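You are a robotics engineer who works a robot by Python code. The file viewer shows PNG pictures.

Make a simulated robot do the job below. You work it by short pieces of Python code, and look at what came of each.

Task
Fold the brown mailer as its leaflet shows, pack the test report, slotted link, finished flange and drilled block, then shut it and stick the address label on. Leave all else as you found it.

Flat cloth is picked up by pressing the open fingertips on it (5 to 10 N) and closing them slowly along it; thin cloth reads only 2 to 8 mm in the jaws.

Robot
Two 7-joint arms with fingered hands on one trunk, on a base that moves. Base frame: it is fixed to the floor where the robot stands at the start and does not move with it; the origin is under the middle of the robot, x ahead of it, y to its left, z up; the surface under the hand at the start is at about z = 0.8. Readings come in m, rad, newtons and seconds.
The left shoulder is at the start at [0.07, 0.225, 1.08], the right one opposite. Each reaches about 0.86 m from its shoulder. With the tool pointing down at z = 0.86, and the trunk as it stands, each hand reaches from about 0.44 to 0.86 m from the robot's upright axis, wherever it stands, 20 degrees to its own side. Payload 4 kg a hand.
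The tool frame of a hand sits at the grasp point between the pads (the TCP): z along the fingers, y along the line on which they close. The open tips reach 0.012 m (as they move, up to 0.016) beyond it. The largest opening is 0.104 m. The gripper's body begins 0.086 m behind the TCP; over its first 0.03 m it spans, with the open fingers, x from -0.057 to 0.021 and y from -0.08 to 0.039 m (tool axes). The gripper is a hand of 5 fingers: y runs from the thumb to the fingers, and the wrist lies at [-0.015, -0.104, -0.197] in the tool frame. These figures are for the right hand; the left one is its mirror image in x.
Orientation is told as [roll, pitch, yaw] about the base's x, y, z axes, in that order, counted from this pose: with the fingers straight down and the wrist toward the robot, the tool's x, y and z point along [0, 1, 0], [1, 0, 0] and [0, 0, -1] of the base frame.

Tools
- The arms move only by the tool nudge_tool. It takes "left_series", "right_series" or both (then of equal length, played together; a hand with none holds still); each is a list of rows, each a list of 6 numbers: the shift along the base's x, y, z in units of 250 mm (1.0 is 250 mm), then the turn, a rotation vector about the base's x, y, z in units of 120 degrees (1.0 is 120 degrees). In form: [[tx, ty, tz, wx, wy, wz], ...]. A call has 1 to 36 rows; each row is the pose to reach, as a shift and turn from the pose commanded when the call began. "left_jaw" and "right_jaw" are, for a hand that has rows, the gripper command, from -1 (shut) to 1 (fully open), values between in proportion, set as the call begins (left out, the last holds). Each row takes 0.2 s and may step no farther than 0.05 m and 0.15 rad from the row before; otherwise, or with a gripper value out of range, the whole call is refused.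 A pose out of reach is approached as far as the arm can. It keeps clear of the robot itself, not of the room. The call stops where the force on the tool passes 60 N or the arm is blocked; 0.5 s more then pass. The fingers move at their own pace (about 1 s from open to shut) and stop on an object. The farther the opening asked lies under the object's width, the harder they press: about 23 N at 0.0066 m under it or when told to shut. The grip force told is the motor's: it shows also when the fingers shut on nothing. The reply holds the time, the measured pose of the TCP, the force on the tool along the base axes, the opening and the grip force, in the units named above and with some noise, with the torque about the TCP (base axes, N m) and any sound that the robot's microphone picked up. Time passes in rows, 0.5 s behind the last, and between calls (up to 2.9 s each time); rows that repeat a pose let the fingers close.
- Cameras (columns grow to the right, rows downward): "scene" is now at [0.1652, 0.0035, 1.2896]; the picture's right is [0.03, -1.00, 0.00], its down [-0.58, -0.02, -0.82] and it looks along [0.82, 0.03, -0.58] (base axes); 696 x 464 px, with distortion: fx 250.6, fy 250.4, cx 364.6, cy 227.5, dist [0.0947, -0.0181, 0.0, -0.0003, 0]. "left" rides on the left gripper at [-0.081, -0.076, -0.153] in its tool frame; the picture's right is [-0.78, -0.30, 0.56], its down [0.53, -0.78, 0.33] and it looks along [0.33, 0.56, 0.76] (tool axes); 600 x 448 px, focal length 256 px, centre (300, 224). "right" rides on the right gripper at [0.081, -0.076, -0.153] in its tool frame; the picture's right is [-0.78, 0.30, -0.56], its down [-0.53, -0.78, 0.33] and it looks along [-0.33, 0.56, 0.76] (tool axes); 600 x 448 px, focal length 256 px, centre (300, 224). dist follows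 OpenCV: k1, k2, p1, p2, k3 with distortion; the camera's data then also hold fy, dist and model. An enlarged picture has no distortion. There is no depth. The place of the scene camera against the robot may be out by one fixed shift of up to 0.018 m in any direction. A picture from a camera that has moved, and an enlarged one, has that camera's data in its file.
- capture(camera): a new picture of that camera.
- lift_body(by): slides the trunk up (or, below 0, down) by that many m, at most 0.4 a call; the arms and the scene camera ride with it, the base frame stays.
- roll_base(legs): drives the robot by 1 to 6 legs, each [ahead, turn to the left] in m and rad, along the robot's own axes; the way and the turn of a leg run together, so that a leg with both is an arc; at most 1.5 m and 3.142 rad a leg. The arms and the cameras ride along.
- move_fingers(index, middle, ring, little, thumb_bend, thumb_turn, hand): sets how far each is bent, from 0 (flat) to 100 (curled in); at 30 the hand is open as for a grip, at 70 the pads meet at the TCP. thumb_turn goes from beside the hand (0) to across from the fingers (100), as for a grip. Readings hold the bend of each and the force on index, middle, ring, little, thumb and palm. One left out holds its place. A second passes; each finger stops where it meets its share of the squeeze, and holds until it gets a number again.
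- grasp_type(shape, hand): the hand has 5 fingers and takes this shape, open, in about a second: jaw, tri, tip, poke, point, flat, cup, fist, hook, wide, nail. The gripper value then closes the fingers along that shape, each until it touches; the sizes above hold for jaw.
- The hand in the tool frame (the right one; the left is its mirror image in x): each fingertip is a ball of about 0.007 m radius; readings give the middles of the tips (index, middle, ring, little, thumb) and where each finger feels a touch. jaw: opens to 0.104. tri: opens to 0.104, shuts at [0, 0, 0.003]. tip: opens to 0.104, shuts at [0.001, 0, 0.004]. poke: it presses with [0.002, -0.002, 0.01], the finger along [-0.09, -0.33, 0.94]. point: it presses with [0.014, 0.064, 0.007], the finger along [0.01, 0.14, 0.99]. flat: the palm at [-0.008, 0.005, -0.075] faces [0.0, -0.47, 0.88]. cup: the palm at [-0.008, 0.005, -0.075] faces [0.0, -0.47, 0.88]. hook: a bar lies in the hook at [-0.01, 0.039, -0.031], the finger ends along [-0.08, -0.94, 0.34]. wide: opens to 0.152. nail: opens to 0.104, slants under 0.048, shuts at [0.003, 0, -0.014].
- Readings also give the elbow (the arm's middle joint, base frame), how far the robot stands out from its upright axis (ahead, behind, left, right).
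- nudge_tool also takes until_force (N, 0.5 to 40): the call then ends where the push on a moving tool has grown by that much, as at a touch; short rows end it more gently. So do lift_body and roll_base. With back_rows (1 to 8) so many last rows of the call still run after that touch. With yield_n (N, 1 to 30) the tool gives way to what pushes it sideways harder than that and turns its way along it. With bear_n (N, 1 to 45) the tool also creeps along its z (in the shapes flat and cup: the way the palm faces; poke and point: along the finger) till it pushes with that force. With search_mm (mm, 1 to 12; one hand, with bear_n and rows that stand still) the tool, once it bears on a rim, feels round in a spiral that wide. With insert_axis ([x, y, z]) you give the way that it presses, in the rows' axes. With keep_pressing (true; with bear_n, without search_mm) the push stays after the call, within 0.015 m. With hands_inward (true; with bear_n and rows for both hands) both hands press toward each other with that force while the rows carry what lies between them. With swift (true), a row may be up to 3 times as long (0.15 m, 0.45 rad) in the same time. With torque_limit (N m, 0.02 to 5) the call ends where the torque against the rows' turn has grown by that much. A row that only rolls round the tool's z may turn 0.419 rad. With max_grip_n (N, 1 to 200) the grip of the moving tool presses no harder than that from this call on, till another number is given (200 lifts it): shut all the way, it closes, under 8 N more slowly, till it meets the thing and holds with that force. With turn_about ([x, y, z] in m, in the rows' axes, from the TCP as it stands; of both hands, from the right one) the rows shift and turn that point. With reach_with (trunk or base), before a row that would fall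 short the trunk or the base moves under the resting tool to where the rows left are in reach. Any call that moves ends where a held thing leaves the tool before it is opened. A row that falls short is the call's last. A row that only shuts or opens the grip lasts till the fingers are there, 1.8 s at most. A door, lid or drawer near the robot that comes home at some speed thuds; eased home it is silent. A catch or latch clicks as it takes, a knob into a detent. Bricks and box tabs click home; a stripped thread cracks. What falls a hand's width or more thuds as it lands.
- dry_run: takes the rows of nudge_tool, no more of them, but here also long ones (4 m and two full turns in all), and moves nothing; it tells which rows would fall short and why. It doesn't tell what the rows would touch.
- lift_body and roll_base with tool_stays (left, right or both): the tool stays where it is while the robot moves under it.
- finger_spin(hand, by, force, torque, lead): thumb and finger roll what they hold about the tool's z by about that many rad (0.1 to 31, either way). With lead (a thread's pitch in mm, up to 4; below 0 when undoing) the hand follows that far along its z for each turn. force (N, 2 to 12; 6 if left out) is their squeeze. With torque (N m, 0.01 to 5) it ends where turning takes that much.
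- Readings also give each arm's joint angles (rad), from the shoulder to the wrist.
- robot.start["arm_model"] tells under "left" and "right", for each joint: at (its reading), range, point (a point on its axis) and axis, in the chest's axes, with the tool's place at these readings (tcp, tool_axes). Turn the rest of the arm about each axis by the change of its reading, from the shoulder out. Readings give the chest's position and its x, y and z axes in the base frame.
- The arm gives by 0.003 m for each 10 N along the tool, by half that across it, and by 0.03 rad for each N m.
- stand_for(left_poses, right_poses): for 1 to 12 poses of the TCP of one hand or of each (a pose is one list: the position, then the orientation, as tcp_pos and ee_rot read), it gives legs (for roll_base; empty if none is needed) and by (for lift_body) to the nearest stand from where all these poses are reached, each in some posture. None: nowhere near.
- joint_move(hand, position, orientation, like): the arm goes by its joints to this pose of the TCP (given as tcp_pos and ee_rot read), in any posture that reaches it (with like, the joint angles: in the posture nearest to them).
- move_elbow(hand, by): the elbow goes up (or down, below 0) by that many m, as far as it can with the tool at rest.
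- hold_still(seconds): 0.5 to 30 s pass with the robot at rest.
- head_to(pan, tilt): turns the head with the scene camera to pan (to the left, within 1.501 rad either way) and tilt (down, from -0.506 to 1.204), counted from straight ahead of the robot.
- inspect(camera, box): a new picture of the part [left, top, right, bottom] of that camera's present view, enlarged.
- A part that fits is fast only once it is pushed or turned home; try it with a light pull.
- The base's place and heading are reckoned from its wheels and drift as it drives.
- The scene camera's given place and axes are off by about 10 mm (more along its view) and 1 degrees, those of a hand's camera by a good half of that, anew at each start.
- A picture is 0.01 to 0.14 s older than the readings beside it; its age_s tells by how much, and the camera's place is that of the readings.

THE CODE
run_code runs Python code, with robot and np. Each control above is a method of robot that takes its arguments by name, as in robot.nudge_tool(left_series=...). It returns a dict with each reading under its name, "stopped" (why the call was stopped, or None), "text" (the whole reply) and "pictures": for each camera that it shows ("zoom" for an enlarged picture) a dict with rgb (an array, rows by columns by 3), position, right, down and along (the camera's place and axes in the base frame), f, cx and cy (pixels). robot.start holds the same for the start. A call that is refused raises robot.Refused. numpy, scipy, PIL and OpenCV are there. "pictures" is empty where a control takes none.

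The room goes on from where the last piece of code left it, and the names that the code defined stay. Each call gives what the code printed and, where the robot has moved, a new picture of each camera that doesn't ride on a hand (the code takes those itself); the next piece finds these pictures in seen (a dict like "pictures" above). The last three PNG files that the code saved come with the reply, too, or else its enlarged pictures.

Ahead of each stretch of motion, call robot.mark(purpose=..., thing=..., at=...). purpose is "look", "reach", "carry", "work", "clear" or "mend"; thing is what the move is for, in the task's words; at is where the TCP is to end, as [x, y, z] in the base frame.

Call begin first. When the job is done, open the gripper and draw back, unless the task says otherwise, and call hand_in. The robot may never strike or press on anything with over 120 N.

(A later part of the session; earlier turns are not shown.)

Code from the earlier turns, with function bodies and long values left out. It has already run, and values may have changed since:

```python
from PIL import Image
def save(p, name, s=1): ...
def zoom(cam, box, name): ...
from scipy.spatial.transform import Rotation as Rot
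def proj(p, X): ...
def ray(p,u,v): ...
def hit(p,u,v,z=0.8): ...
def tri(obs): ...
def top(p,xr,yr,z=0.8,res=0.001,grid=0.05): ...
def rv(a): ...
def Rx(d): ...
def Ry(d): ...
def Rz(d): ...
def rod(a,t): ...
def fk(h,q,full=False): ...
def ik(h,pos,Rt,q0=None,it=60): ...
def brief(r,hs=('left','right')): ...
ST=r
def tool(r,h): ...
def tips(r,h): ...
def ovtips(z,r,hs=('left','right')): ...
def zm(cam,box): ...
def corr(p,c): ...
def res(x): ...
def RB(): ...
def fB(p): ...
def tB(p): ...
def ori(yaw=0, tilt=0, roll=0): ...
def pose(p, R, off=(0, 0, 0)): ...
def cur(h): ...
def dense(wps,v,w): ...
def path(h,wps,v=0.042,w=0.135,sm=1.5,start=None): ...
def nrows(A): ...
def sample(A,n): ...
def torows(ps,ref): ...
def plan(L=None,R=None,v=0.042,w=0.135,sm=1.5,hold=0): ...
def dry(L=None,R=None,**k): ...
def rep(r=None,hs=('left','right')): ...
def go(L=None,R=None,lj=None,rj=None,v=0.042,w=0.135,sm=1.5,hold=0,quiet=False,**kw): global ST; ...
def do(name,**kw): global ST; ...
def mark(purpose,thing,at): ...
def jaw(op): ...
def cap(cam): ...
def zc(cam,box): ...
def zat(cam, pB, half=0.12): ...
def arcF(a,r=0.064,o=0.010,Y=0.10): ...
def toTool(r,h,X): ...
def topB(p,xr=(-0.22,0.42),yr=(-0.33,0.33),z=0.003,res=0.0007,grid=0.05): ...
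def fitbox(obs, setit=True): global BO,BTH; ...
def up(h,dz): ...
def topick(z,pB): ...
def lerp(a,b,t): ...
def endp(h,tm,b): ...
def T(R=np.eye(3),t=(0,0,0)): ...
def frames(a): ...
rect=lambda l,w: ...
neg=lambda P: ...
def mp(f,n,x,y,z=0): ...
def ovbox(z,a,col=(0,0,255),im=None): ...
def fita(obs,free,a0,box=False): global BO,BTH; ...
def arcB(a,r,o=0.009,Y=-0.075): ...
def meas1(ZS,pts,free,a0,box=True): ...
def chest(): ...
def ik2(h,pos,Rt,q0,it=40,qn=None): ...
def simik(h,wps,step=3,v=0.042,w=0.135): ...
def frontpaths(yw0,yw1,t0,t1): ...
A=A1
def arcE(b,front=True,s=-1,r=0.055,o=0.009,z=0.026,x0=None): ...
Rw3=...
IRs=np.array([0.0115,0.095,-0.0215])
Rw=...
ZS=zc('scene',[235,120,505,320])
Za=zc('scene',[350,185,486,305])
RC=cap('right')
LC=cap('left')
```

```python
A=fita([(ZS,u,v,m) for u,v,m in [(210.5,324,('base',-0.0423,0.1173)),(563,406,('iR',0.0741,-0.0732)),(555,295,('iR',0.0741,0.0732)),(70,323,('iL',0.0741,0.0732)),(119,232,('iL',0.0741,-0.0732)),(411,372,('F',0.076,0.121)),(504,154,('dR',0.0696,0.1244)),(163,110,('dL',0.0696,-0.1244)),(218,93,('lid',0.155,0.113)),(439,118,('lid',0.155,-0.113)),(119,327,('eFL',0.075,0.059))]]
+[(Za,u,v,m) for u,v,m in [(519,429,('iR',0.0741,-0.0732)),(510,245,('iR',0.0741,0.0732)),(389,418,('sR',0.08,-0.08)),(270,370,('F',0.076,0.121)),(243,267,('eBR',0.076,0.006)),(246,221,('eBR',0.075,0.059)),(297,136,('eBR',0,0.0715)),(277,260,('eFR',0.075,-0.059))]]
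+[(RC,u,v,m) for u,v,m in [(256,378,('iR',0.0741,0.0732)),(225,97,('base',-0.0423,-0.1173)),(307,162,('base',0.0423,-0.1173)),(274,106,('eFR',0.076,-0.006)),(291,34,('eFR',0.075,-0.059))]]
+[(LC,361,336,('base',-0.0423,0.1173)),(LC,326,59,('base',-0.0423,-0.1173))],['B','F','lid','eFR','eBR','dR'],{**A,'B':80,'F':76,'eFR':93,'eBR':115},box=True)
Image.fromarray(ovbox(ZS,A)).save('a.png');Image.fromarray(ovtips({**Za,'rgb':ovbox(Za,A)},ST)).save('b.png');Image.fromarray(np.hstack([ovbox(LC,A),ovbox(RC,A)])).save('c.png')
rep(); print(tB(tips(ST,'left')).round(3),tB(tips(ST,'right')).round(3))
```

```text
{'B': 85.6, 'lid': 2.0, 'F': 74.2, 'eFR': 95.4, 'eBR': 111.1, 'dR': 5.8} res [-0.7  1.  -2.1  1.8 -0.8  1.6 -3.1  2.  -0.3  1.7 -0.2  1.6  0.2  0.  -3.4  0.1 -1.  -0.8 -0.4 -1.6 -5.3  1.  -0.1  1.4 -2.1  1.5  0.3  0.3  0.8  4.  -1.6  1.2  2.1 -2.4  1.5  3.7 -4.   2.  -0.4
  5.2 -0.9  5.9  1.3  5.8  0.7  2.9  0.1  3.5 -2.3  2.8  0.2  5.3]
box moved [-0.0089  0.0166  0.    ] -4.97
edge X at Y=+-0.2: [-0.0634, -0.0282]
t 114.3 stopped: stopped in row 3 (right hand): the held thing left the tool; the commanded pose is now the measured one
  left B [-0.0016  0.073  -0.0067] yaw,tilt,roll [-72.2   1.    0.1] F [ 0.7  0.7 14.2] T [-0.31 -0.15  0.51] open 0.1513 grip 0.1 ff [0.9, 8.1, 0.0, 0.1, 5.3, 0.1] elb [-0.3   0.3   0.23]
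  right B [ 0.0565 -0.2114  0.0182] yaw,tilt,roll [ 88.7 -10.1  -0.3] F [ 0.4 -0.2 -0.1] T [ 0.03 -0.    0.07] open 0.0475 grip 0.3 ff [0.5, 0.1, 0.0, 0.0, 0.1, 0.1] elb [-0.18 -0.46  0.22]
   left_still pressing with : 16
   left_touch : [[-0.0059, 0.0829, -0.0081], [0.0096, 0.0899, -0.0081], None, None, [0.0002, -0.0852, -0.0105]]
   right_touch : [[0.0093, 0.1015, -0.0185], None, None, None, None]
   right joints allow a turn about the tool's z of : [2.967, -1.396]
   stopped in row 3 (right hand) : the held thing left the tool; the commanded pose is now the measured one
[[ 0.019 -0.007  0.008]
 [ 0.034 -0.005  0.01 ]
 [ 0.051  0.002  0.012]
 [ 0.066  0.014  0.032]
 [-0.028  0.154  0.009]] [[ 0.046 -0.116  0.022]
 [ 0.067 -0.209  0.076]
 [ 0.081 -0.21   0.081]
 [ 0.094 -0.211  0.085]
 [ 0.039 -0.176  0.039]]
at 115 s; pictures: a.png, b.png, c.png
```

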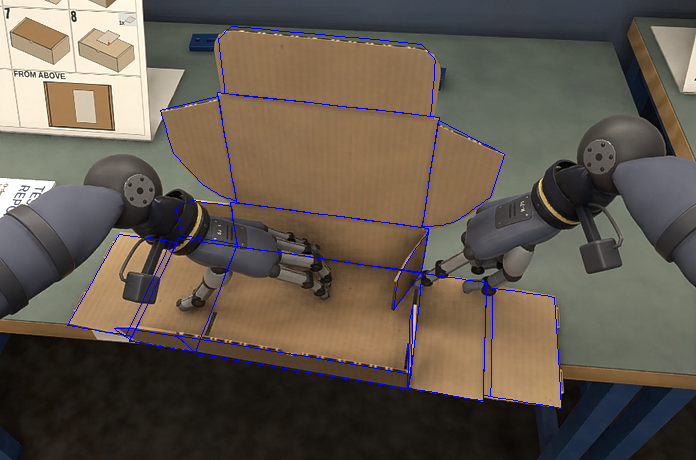

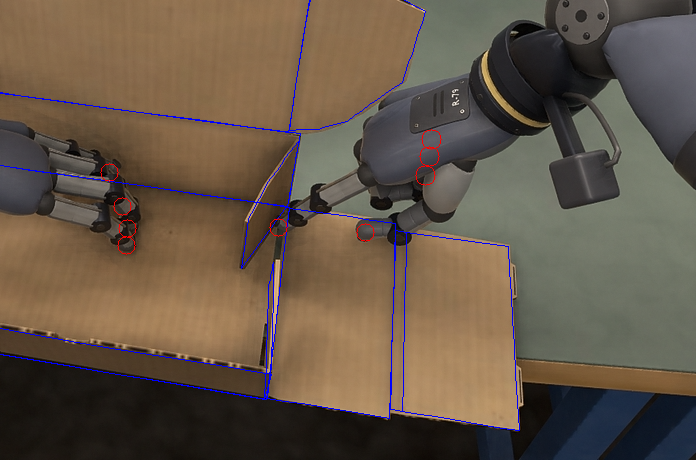

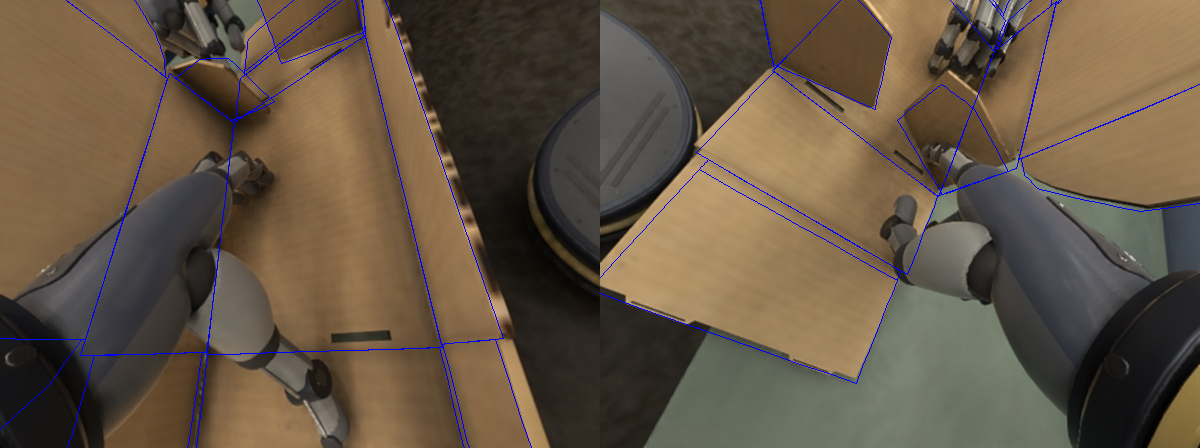

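```python
def arcS(a,X,s=-1,r=0.062,o=0.010):
    a=np.radians(a); return [X,s*(0.1225+r*np.cos(a)+o*np.sin(a)),0.002+r*np.sin(a)-o*np.cos(a)]
Rw=[pose([0.035,-0.17,0.026],ori(85,-10),IRs),pose([-0.05,-0.20,0.045],ori(65,-2),IRs),pose([-0.125,-0.15,0.06],ori(40,5),IRs),pose([-0.118,-0.085,0.06],ori(30,6),IRs),pose([-0.085,-0.085,0.06],ori(28,6),IRs)+(0.012,)]
Rw2=[pose([-0.115,-0.10,0.055],ori(28,8),IRs),pose([-0.115,-0.17,0.02],ori(25,12),IRs),pose([-0.105,-0.185,-0.026],ori(22,14),IRs),pose([-0.06,-0.185,-0.024],ori(22,14),IRs)+(0.025,)]
Rw3=[pose(arcS(a,X,o=o),ori(yw,tl),IRs) for a,X,o,yw,tl in [(0,-0.06,0.012,22,14),(20,-0.06,0.008,24,14),(40,-0.055,0.007,28,12),(60,-0.048,0.007,34,9),(75,-0.043,0.007,40,7),(90,-0.04,0.007,45,5)]]
simik('right',Rw+Rw2+Rw3); dry(None,Rw+Rw2+Rw3)
```

```text
0 [ 0.78  0.6  -0.78  1.37  1.26 -1.37 -0.9 ] 0.0002 elb [-0.19 -0.47  0.21] wr [ 0.06 -0.29  0.23]
3 [ 0.36  0.85 -0.49  1.84  1.22 -1.25 -0.6 ] 0.0003 elb [-0.29 -0.56  0.2 ] wr [-0.04 -0.37  0.23]
6 [-0.14  0.89 -0.31  2.31  0.77 -1.05  0.01] 0.0001 elb [-0.39 -0.59  0.19] wr [-0.19 -0.35  0.22]
9 [-0.03  0.69 -0.8   2.47 -0.01 -1.3   0.69] 0.0 elb [-0.38 -0.53  0.14] wr [-0.29 -0.24  0.22]
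12 [ 0.16  0.64 -0.96  2.39 -0.05 -1.39  0.85] 0.0001 elb [-0.34 -0.51  0.13] wr [-0.27 -0.21  0.21]
15 [-0.14  0.9  -0.92  2.35 -0.38 -1.02  1.13] 0.0 elb [-0.4  -0.58  0.18] wr [-0.31 -0.29  0.15]
18 [-0.08  0.88 -0.9   2.16 -0.4  -0.88  1.21] 0.0 elb [-0.39 -0.58  0.18] wr [-0.27 -0.3   0.1 ]
21 [ 0.1   0.95 -0.72  2.3   0.28 -0.95  0.67] 0.0002 elb [-0.35 -0.59  0.2 ] wr [-0.21 -0.31  0.2 ]
23 [ 0.17  0.86 -0.63  2.25  0.57 -1.04  0.34] 0.0 elb [-0.33 -0.57  0.18] wr [-0.17 -0.3   0.22]
rows 24 every row is in reach
right fingertips at the last pose, as now bent (base frame): [[0.54, -0.49, 0.868], [0.492, -0.587, 0.891], [0.502, -0.598, 0.896], [0.511, -0.607, 0.899], [0.495, -0.538, 0.864]]
at 115 s; pictures: scene
```

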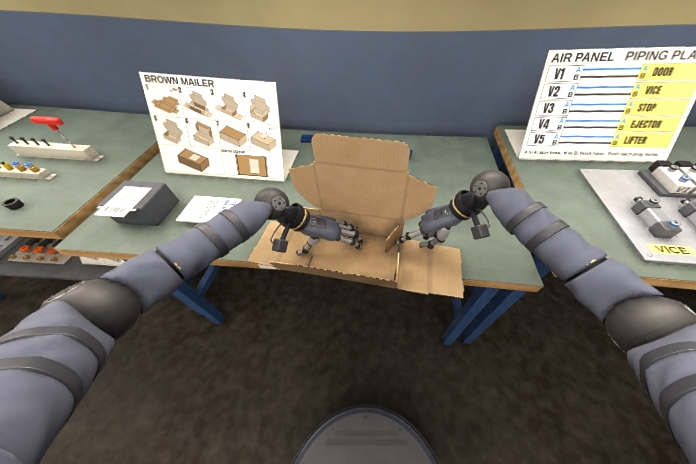

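```python
import re
def runrows(pl,lj=None,rj=None,resume=True,quiet=False,**kw):
    global ST
    n=len(next(iter(pl.values()))); ref={h:cur(h) for h in pl}; a=0; first=True
    while a<n:
        m=int(np.ceil((n-a)/36)); b=a+int(np.ceil((n-a)/m)); k=dict(kw)
        for h in pl: k[h+'_series']=torows(pl[h][a:b],ref[h]); ref[h]=pl[h][b-1]
        if lj is not None and first: k['left_jaw']=lj
        if rj is not None and first: k['right_jaw']=rj
        first=False
        ST=robot.nudge_tool(**k); s=ST['stopped']
        if s:
            if resume and 'held thing left' in s:
                print('resume after:',s); ref={h:cur(h) for h in pl}; h0=next(iter(pl))
                r=a+int(re.search(r'row (\d+)',s).group(1))
                cand=list(range(a,min(r+1,n)))
                a=min(cand,key=lambda i:sum(np.linalg.norm(pl[h][i][0]-ref[h][0])+0.2*Rot.from_matrix(pl[h][i][1]@ref[h][1].T).magnitude() for h in pl))
                if a+1<n and all(np.linalg.norm(pl[h][a+1][0]-ref[h][0])<0.048 and Rot.from_matrix(pl[h][a+1][1]@ref[h][1].T).magnitude()<0.145 for h in pl): a+=1
                continue
            break
        a=b
    if not quiet: rep(hs=list(pl))
    return ST
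def go(L=None,R=None,lj=None,rj=None,v=0.042,w=0.135,sm=1.5,hold=0,**kw):
    return runrows(plan(L,R,v,w,sm,hold),lj,rj,**kw)
def look(a=None,box=(235,120,505,320),zb=(350,175,496,305),tipsov=True):
    global ZS,Za,LC,RC
    ZS=zc('scene',list(box)); Za=zc('scene',list(zb)); LC=cap('left'); RC=cap('right')
    f=(lambda z:ovbox(z,a)) if a else (lambda z:z['rgb'])
    Image.fromarray(ZS['rgb']).save('a.png'); Image.fromarray(ovtips({**Za,'rgb':f(Za)},ST) if tipsov else f(Za)).save('b.png'); Image.fromarray(np.hstack([LC['rgb'],RC['rgb']])).save('c.png')
mark('work','brown mailer',Rw[-1][0])
go(None,Rw,v=0.035,sm=1.0); print(tB(tips(ST,'right'))[0].round(4))
mark('reach','brown mailer',Rw2[-1][0])
go(None,Rw2,v=0.035,sm=1.0); print(tB(tips(ST,'right'))[0].round(4))
look({**A,'F':88,'eBR':100})
```

```text
t 118.7 stopped: None
  right B [-0.1606 -0.1388  0.0283] yaw,tilt,roll [28.4  6.5  0.1] F [-6.7 -2.1  0.4] T [ 0.06 -0.25  0.18] open 0.0482 grip 3.4 ff [6.7, 0.0, 0.0, 0.0, 0.0, 0.1] elb [-0.4  -0.47  0.1 ]
   left_still pressing with : 16
   left_touch : [None, [0.0085, 0.0863, -0.0055], None, None, [0.0007, -0.0842, -0.0092]]
   right_touch : [[0.0084, 0.1008, -0.0213], None, None, None, None]
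   right joints allow a turn about the tool's z of : [1.222, -5.236]
[-0.0863 -0.0853  0.0592]
t 120.8 stopped: None
  right B [-0.1347 -0.2284 -0.0676] yaw,tilt,roll [21.5 13.6  0.1] F [ 0.4 -0.3 -0.5] T [ 0.01  0.01 -0.03] open 0.0474 grip 0.0 ff [0.1, 0.0, 0.1, 0.0, 0.1, 0.0] elb [-0.45 -0.54  0.14]
   left_still pressing with : 16
   left_touch : [None, [0.009, 0.0859, -0.0058], None, None, [0.0, -0.0842, -0.0095]]
   right joints allow a turn about the tool's z of : [1.222, -1.222]
[-0.0597 -0.1883 -0.026 ]
at 121 s; pictures: scene, a.png, b.png, c.png
```

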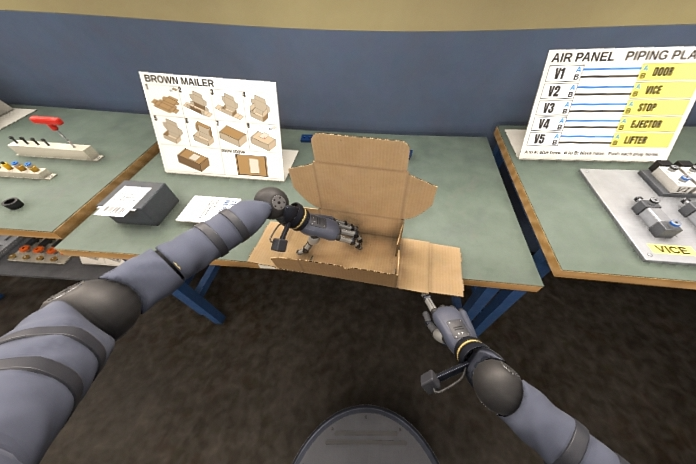

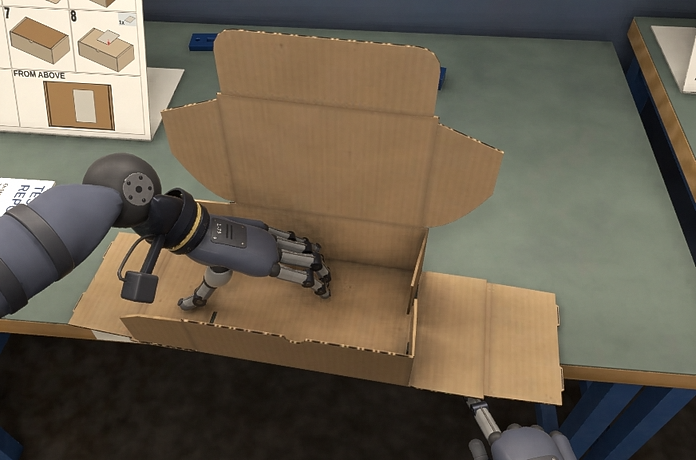

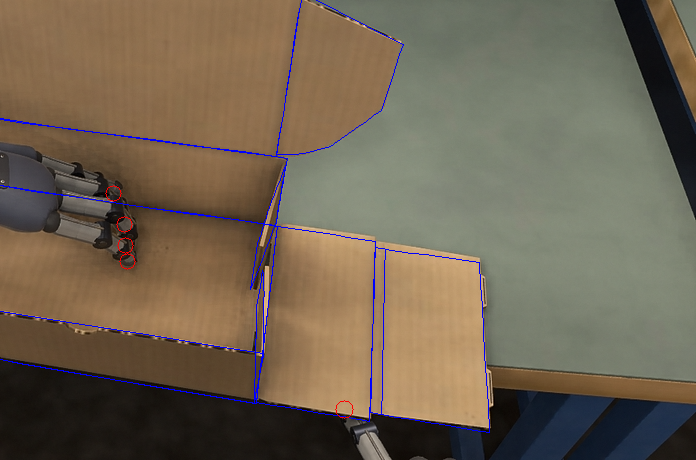

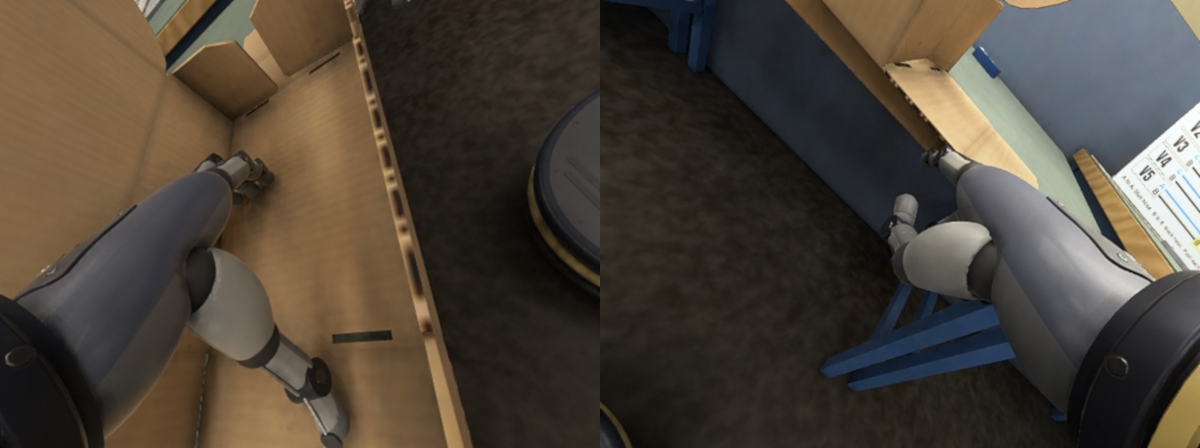

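```python
A={**A,'F':88,'eBR':97,'eFR':92}
mark('work','brown mailer',Rw3[-1][0])
go(None,Rw3,v=0.012,w=0.07,sm=1.0,hold=2); rep(hs=['left']); print(tB(tips(ST,'right'))[0].round(4))
look({**A,'sR':88})
```

```text
t 124.1 stopped: None
  right B [-0.0958 -0.2047  0.0354] yaw,tilt,roll [44.4  5.3  0.1] F [ 2.  -4.8  0.9] T [ 0.2  -0.01 -0.5 ] open 0.0491 grip 2.5 ff [5.6, 0.0, 0.0, 0.0, 0.0, 0.0] elb [-0.32 -0.57  0.2 ]
   left_mean force : [0.93, 1.7, 15.68]
   left_still pressing with : 16
   left_touch : [None, [0.0092, 0.0866, -0.0061], None, None, [-0.0001, -0.0854, -0.0118]]
   right_mean force : [1.43, -3.29, -0.2]
   right_touch : [[0.0149, 0.1013, -0.0203], None, None, None, None]
   right joints allow a turn about the tool's z of : [1.745, -3.84]
t 124.1 stopped: None
  left B [-0.0016  0.0716 -0.0055] yaw,tilt,roll [-72.7   1.5   0.1] F [ 0.5  2.4 15.7] T [-0.54 -0.26  0.12] open 0.1521 grip 0.0 ff [0.0, 11.2, 0.1, 0.0, 4.6, 0.0] elb [-0.31  0.3   0.23]
   left_mean force : [0.93, 1.7, 15.68]
   left_still pressing with : 16
   left_touch : [None, [0.0092, 0.0866, -0.0061], None, None, [-0.0001, -0.0854, -0.0118]]
   right_mean force : [1.43, -3.29, -0.2]
   right_touch : [[0.0149, 0.1013, -0.0203], None, None, None, None]
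   right joints allow a turn about the tool's z of : [1.745, -3.84]
[-0.0372 -0.1331  0.0659]
at 124 s; pictures: scene, a.png, b.png, c.png
```

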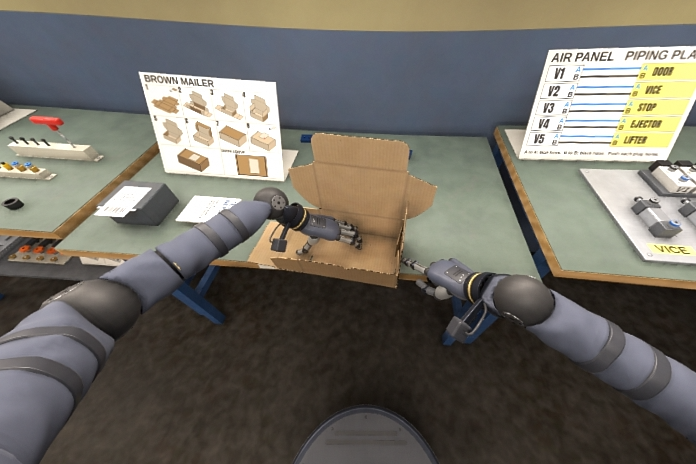

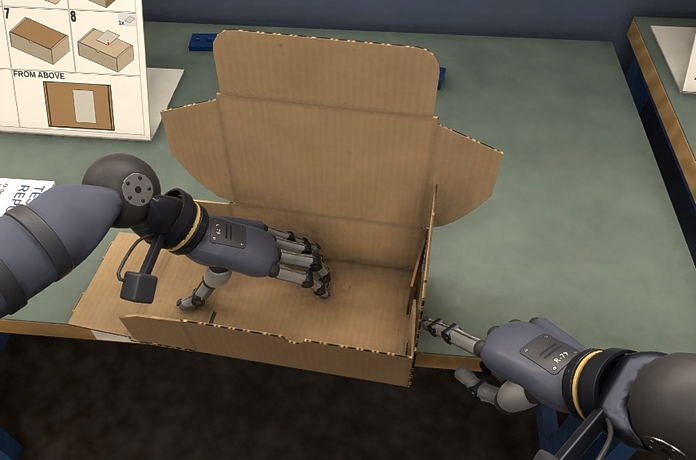

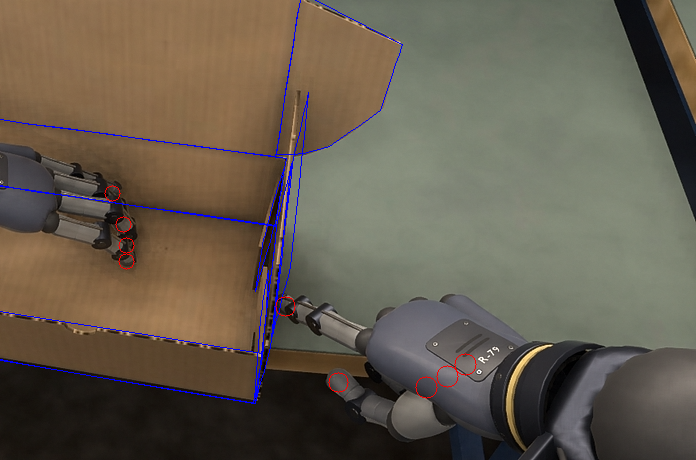

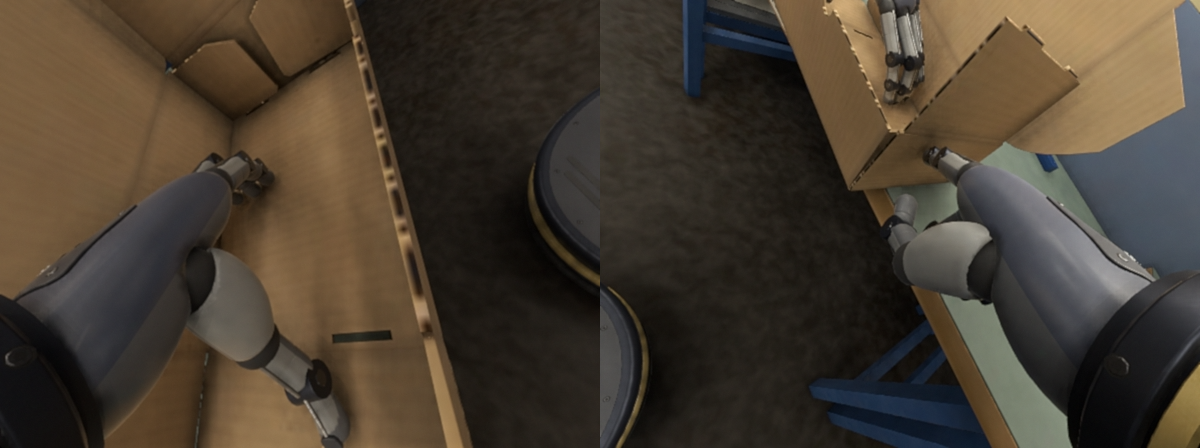

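```python
def jawF(w): return np.array([-0.011,w/2+0.007,0.004])
def jawT(w): return np.array([0.0,-(w/2+0.007),0.003])
Rj=ori(88,40)
Rw=[pose(arcS(70,-0.043,o=0.01),ori(45,8),IRs),pose(arcS(48,-0.043,o=0.014,r=0.068),ori(50,12),IRs),pose([-0.03,-0.24,0.06],ori(65,22),IRs),pose([0.003,-0.29,0.105],Rj,jawF(0.104))]
print(tB(Rw[-1][0]+Rj@IRs),tB(Rw[-1][0]+Rj@jawT(0.104)))
dry(None,Rw)
mark('reach','brown mailer',Rw[-1][0])
go(None,Rw,v=0.03)
do('grasp_type',shape='jaw',hand='right'); print(ST['right_fingertips']); print(tB(tips(ST,'right')).round(3))
look({**A,'sR':50})
```

```text
[-0.01909589 -0.27803506  0.14767449] [-0.01117041 -0.38059668  0.02991711]
rows 10 every row is in reach
right fingertips at the last pose, as now bent (base frame): [[0.574, -0.636, 0.946], [0.603, -0.735, 0.91], [0.618, -0.738, 0.912], [0.63, -0.74, 0.914], [0.571, -0.688, 0.91]]
t 127.2 stopped: None
  right B [-0.0133 -0.3359  0.0693] yaw,tilt,roll [88.7 39.6 -0.7] F [ 0.5 -0.6 -0.3] T [-0.03 -0.01  0.01] open 0.0471 grip 0.1 ff [0.0, 0.0, 0.0, 0.0, 0.0, 0.0] elb [-0.3  -0.6   0.24]
   left_still pressing with : 16
   left_touch : [None, [0.0088, 0.0871, -0.0057], None, None, [0.0004, -0.0846, -0.0115]]
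   right joints allow a turn about the tool's z of : [1.222, -1.745]
[[0.0057, 0.0601, 0.0028], [-0.011, 0.0503, 0.0047], [-0.0266, 0.0523, 0.002], [-0.0436, 0.0466, -0.014], [0.0016, -0.0539, 0.0033]]
[[-0.018 -0.287  0.105]
 [-0.002 -0.294  0.097]
 [ 0.014 -0.295  0.101]
 [ 0.031 -0.31   0.11 ]
 [-0.015 -0.375  0.032]]
at 128 s; pictures: scene, a.png, b.png, c.png
```

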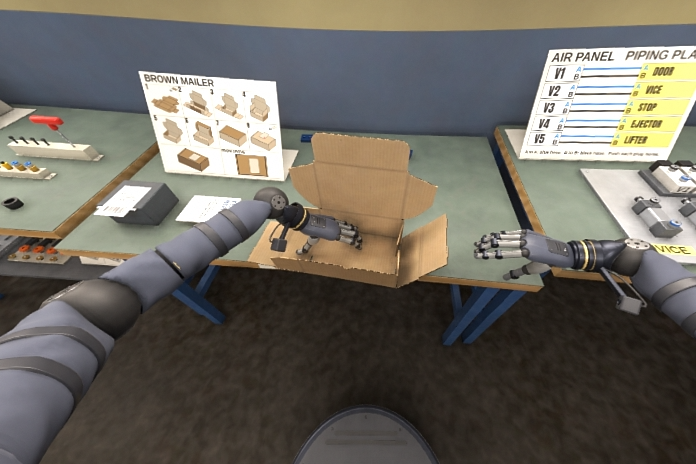

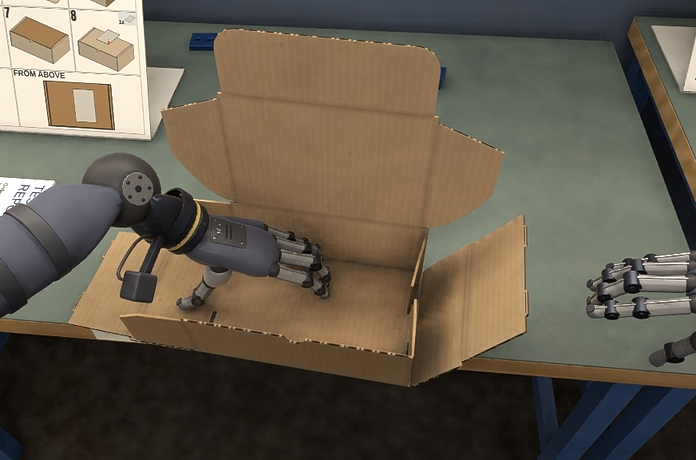

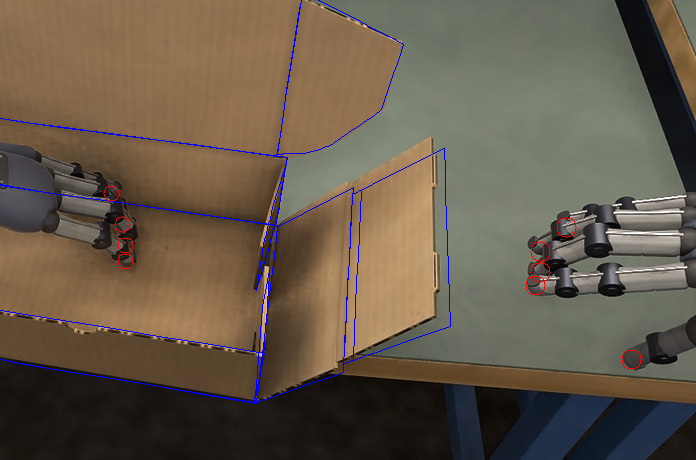

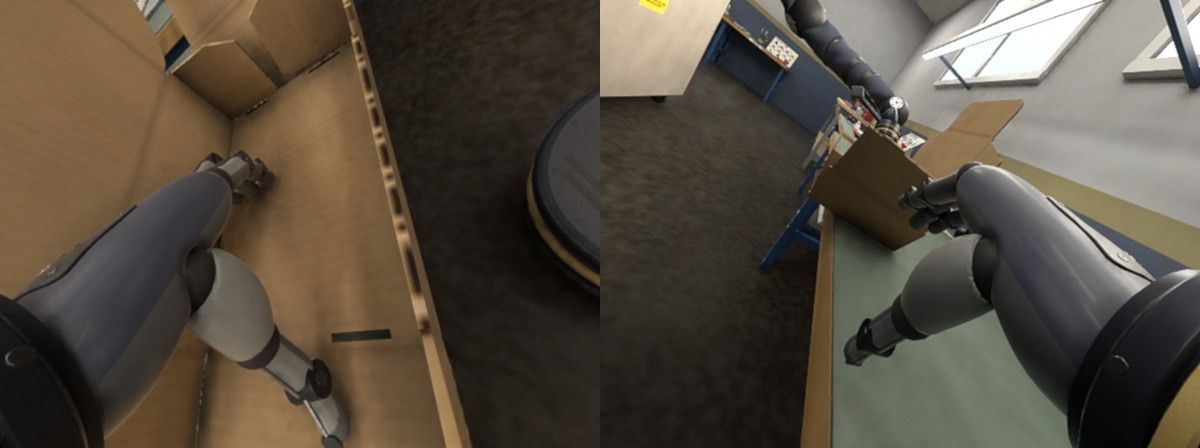

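```python
def arcI(g,X=0.003,s=-1,r=0.058,o=0.010):
    g=np.radians(g); return [X,s*(0.1205-r*np.sin(g)+o*np.cos(g)),0.084+r*np.cos(g)+o*np.sin(g)]
w=0.064
Rw=[pose(arcS(a,0.003,r=0.14,o=o),ori(89,tl),jawF(w)) for a,o,tl in [(50,0.02,44),(60,0.011,46),(75,0.011,46),(90,0.010,46)]]
Rw=[Rw[0]+(0.025,)]+Rw[1:]
Rw+=[pose(arcI(g),ori(90,tl),jawF(w)) for g,tl in [(20,45),(40,41),(60,35),(75,29),(92,20)]]
for x in Rw: print(tB(x[0]+x[1]@jawT(w)).round(3),tB(x[0]+x[1]@jawF(w)).round(3))
dry(None,Rw)
mark('work','brown mailer',Rw[-1][0])
go(None,Rw,rj=jaw(w),v=0.012,w=0.06,sm=1.0,hold=2); rep(hs=['left']); print(tB(tips(ST,'right')).round(4))
look({**A,'sR':90,'mR':45,'iR':45})
```

```text
[-0.009 -0.284  0.043] [ 0.003 -0.228  0.096]
[-0.009 -0.257  0.062] [ 0.003 -0.202  0.118]
[-0.009 -0.224  0.079] [ 0.003 -0.169  0.134]
[-0.009 -0.187  0.087] [ 0.003 -0.132  0.142]
[-0.008 -0.166  0.087] [ 0.003 -0.11   0.142]
[-0.008 -0.15   0.084] [ 0.003 -0.091  0.135]
[-0.008 -0.14   0.078] [ 0.003 -0.075  0.122]
[-0.008 -0.136  0.072] [ 0.003 -0.067  0.109]
[-0.008 -0.136  0.066] [ 0.003 -0.062  0.092]
rows 12 every row is in reach
right fingertips at the last pose, as now bent (base frame): [[0.557, -0.403, 0.9], [0.574, -0.406, 0.896], [0.59, -0.402, 0.901], [0.607, -0.412, 0.915], [0.574, -0.511, 0.861]]
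t 133.6 stopped: None
  right B [-0.0079 -0.101   0.0826] yaw,tilt,roll [90.  20.5  0.1] F [0.9 1.3 1.5] T [ 0.07 -0.05  0.  ] open 0.0652 grip 0.1 ff [0.0, 1.5, 0.0, 0.0, 0.0, 0.0] elb [-0.19 -0.51  0.25]
   left_mean force : [0.39, 1.41, 15.7]
   left_still pressing with : 16
   left_touch : [None, [0.009, 0.0869, -0.0071], None, None, [0.0003, -0.0838, -0.0113]]
   right_mean force : [0.27, -0.55, 1.5]
   right_touch : [None, [-0.0095, 0.04, 0.0121], None, None, None]
   right joints allow a turn about the tool's z of : [0.349, -2.443]
t 133.6 stopped: None
  left B [-0.0015  0.0734 -0.0062] yaw,tilt,roll [-73.    1.3   0.1] F [ 0.4  0.2 15.1] T [-0.36 -0.18  0.02] open 0.1521 grip 0.1 ff [0.0, 10.1, 0.0, 0.1, 5.7, 0.0] elb [-0.3   0.3   0.23]
   left_mean force : [0.39, 1.41, 15.7]
   left_still pressing with : 16
   left_touch : [None, [0.009, 0.0869, -0.0071], None, None, [0.0003, -0.0838, -0.0113]]
   right_mean force : [0.27, -0.55, 1.5]
   right_touch : [None, [-0.0095, 0.04, 0.0121], None, None, None]
   right joints allow a turn about the tool's z of : [0.349, -2.443]
[[-0.0145 -0.0636  0.0933]
 [ 0.003  -0.0613  0.0926]
 [ 0.019  -0.0626  0.0967]
 [ 0.0354 -0.0653  0.1091]
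 [-0.0085 -0.137   0.066 ]]
at 134 s; pictures: scene, a.png, b.png, c.png
```

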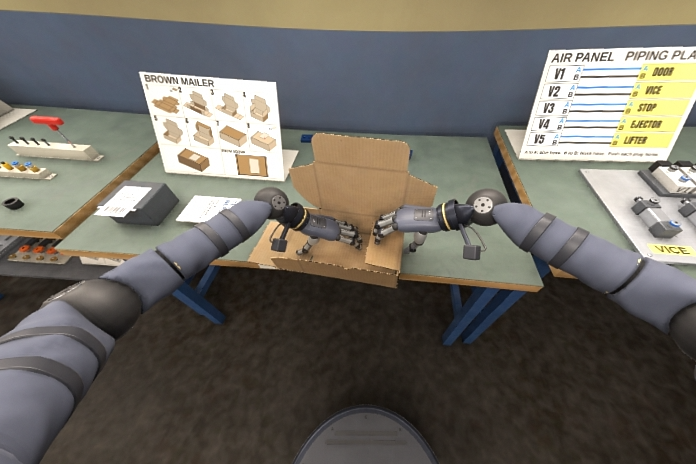

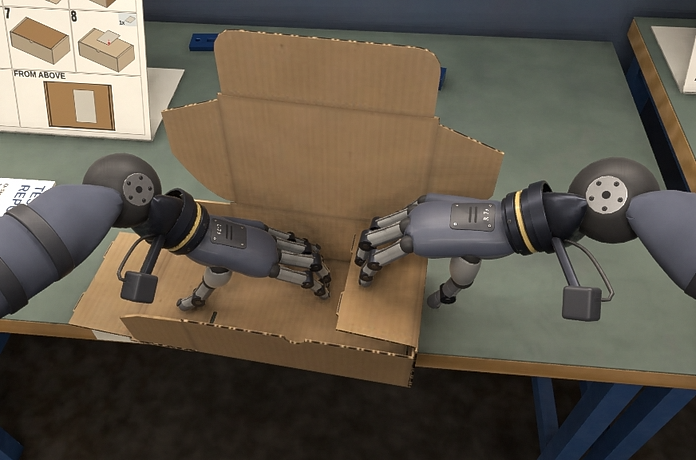

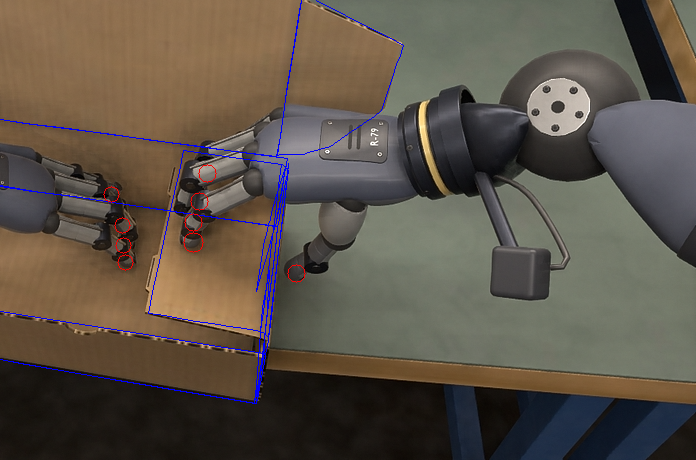

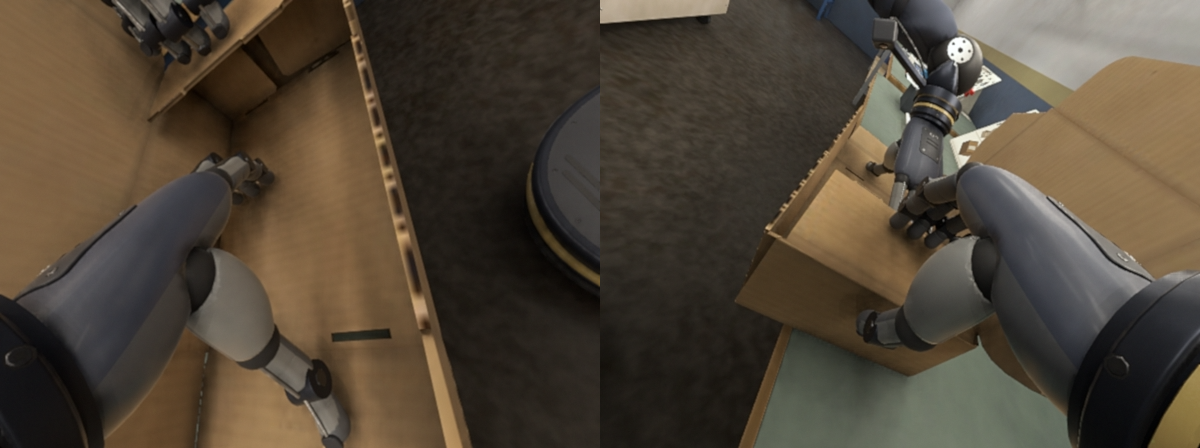

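```python
def rollpose(w,Z,tl,s=-1,yt=0.1325):
    R=ori(-90*s,tl); d=(w+0.014)
    off=jawF(w)*np.array([-s,1,1])
    return pose([0.003,s*(yt-d*np.cos(np.radians(tl))),Z],R,off)
Rw=[rollpose(0.052,0.078,12),rollpose(0.052,0.060,5),rollpose(0.052,0.044,0)]
mark('work','brown mailer',rollpose(0.006,0.028,0)[0])
go(None,Rw,rj=jaw(0.052),v=0.012,w=0.06,sm=1.0); print(tB(tips(ST,'right')).round(4)[[1,4]],ST.get('right_touch'))
go(None,[rollpose(0.034,0.034,0)],rj=jaw(0.034),v=0.012,w=0.06,sm=0.5); print(tB(tips(ST,'right')).round(4)[[1,4]])
look({**A,'sR':90,'mR':75,'iR':78})
```

```text
t 135.8 stopped: None
  right B [-0.006  -0.0996  0.0487] yaw,tilt,roll [90.  -0.4 -0.5] F [-1.5 -0.4  2.1] T [ 0.03 -0.    0.01] open 0.0461 grip 1.1 ff [0.7, 0.1, 1.5, 0.1, 1.7, 0.0] elb [-0.15 -0.47  0.28]
   left_still pressing with : 16
   left_touch : [None, [0.0089, 0.0882, -0.0059], None, None, [-0.0001, -0.0845, -0.0099]]
   right_touch : [[0.0054, 0.0238, 0.0081], None, [-0.0302, 0.0224, 0.0075], None, [-0.0002, -0.0251, 0.0027]]
   right joints allow a turn about the tool's z of : [3.316, -2.443]
[[ 0.0045 -0.0688  0.0444]
 [-0.0064 -0.1316  0.0457]] [[0.0054, 0.0238, 0.0081], None, [-0.0302, 0.0224, 0.0075], None, [-0.0002, -0.0251, 0.0027]]
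t 136.7 stopped: None
  right B [-0.0083 -0.1126  0.04  ] yaw,tilt,roll [89.8 -0.3  0.3] F [  0.8 -10.3   8.7] T [-0.12  0.    0.  ] open 0.0296 grip 10.0 ff [3.1, 0.1, 0.0, 0.0, 14.0, 0.1] elb [-0.15 -0.48  0.28]
   left_still pressing with : 16
   left_touch : [None, [0.0093, 0.0871, -0.0061], None, None, [-0.0003, -0.0841, -0.0109]]
   right_touch : [[0.0063, 0.0107, 0.0038], None, None, None, [-0.0001, -0.0115, 0.0002]]
   right joints allow a turn about the tool's z of : [3.316, -2.443]
[[ 0.003  -0.0942  0.0378]
 [-0.0077 -0.1292  0.0391]]
at 137 s; pictures: scene, a.png, b.png, c.png
```

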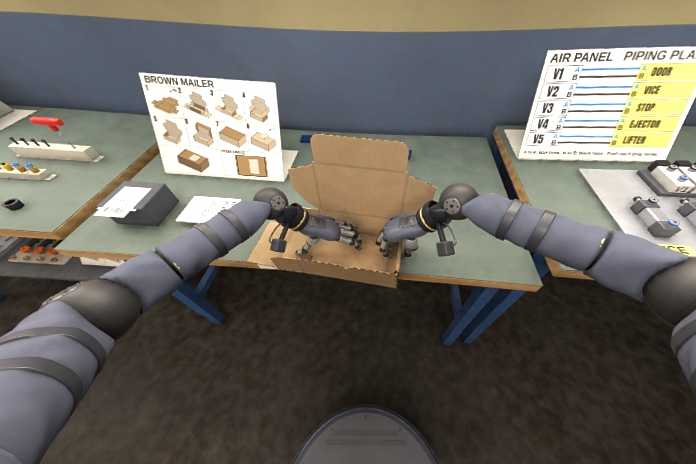

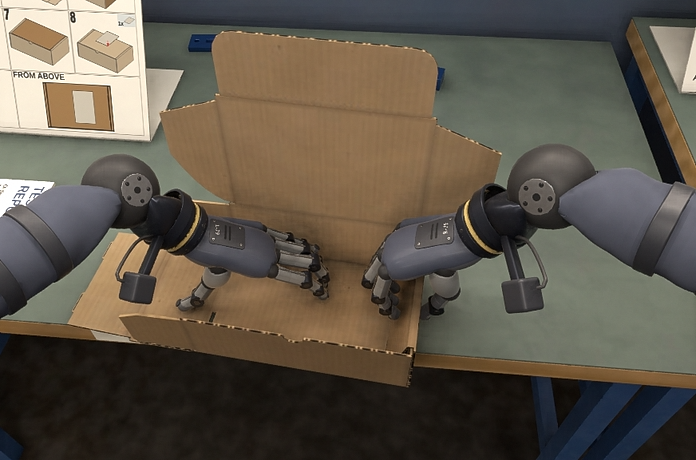

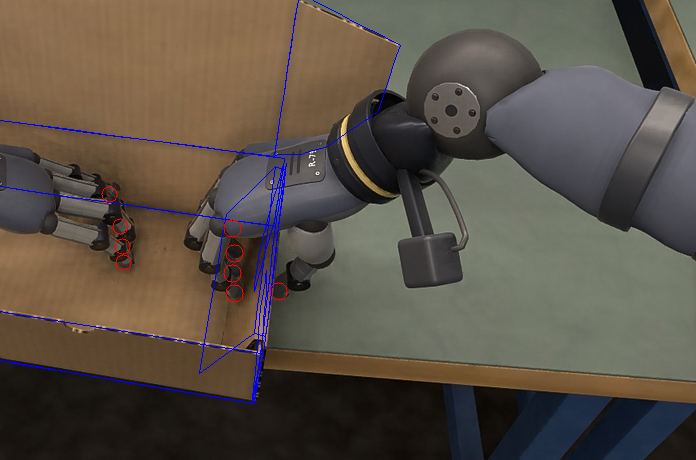

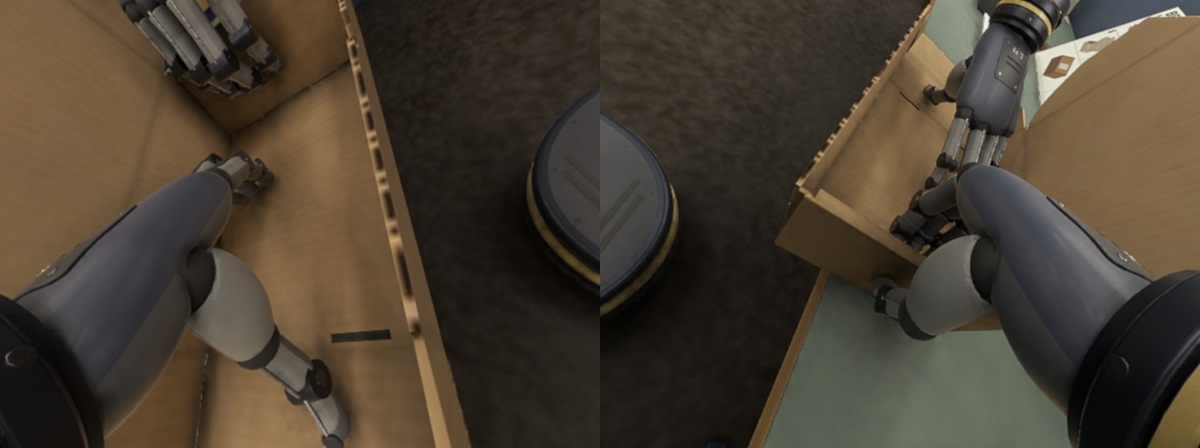

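```python
p,R=cur('right')
go(None,[(p+RB()@[0,-0.006,-0.003],R)],v=0.006,sm=0.5); print(tB(tips(ST,'right')).round(4)[[0,1,4]]); print(ST['text'][-300:])
p,R=cur('right')
go(None,[(p+RB()@[0,-0.002,-0.002],R)],rj=-1,max_grip_n=10,v=0.006,sm=0.5,hold=3); print(tB(tips(ST,'right')).round(4)[[0,1,4]]); print(ST['text'][-300:]); rep(hs=['left'])
look({**A,'sR':90,'mR':90,'iR':90})
```

```text
t 137.5 stopped: None
  right B [-0.0088 -0.1111  0.0351] yaw,tilt,roll [89.9  0.2  0.3] F [0.3 1.8 0.5] T [ 0.02  0.01 -0.02] open 0.0314 grip 0.8 ff [1.4, 0.0, 0.1, 0.1, 0.0, 0.0] elb [-0.15 -0.48  0.27]
   left_still pressing with : 16
   left_touch : [None, [0.0099, 0.0876, -0.006], None, None, [0.0, -0.0835, -0.0093]]
   right_touch : [[0.0061, 0.017, 0.0062], None, None, None, None]
   right joints allow a turn about the tool's z of : [3.316, -2.443]
[[-0.0151 -0.089   0.0311]
 [ 0.0017 -0.0878  0.0307]
 [-0.0094 -0.1334  0.0319]]
2.443]
trunk travel left (down, up): [-0.697, 0.243]
robot x, y, heading: [0.0466, -0.5426, 0.291]
stands out: [0.625, 0.27, 0.457, 0.487]
chest position: [0.0467, -0.5444, 1.2014]
chest axes: [[0.9573, 0.2892, 0.0015], [-0.2892, 0.9573, 0.0], [-0.0014, -0.0005, 1.0]]
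head pan, tilt: [-0.002, 0.852]
resume after: stopped in row 2 (right hand): the held thing left the tool; the commanded pose is now the measured one
t 139.2 stopped: None
  right B [-0.0089 -0.1135  0.0338] yaw,tilt,roll [89.8  0.1  0.4] F [-0.1 -3.5  0.1] T [ 0.07  0.02 -0.02] open 0.0218 grip 10.0 ff [4.1, 0.7, 0.0, 0.0, 8.4, 0.0] elb [-0.16 -0.48  0.27]
   left_mean force : [0.6, 1.78, 16.01]
   left_still pressing with : 16
   left_touch : [None, [0.0084, 0.0868, -0.007], None, None, [0.0, -0.0836, -0.0101]]
   right_mean force : [0.86, -3.21, 0.17]
   right_touch : [[0.0059, 0.0119, 0.0051], [-0.0104, 0.0115, 0.0046], None, None, [0.0, -0.0116, 0.0024]]
   right joints allow a turn about the tool's z of : [3.316, -2.443]
[[-0.0146 -0.0958  0.0297]
 [ 0.0025 -0.0954  0.0305]
 [-0.0094 -0.1311  0.0319]]
2.443]
trunk travel left (down, up): [-0.697, 0.243]
robot x, y, heading: [0.0466, -0.5426, 0.291]
stands out: [0.625, 0.27, 0.457, 0.488]
chest position: [0.046, -0.5444, 1.201]
chest axes: [[0.9575, 0.2884, 0.0014], [-0.2884, 0.9575, 0.0006], [-0.0011, -0.001, 1.0]]
head pan, tilt: [-0.002, 0.852]
t 139.2 stopped: None
  left B [-0.0016  0.0734 -0.006 ] yaw,tilt,roll [-73.    1.2   0.2] F [ 0.6  1.5 15.5] T [-0.38 -0.22  0.09] open 0.1519 grip 0.1 ff [0.0, 10.3, 0.1, 0.1, 5.8, 0.0] elb [-0.3   0.3   0.23]
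   left_mean force : [0.6, 1.78, 16.01]
   left_still pressing with : 16
   left_touch : [None, [0.0084, 0.0868, -0.007], None, None, [0.0, -0.0836, -0.0101]]
   right_mean force : [0.86, -3.21, 0.17]
   right_touch : [[0.0059, 0.0119, 0.0051], [-0.0104, 0.0115, 0.0046], None, None, [0.0, -0.0116, 0.0024]]
   right joints allow a turn about the tool's z of : [3.316, -2.443]
at 139 s; pictures: scene, a.png, b.png, c.png
```

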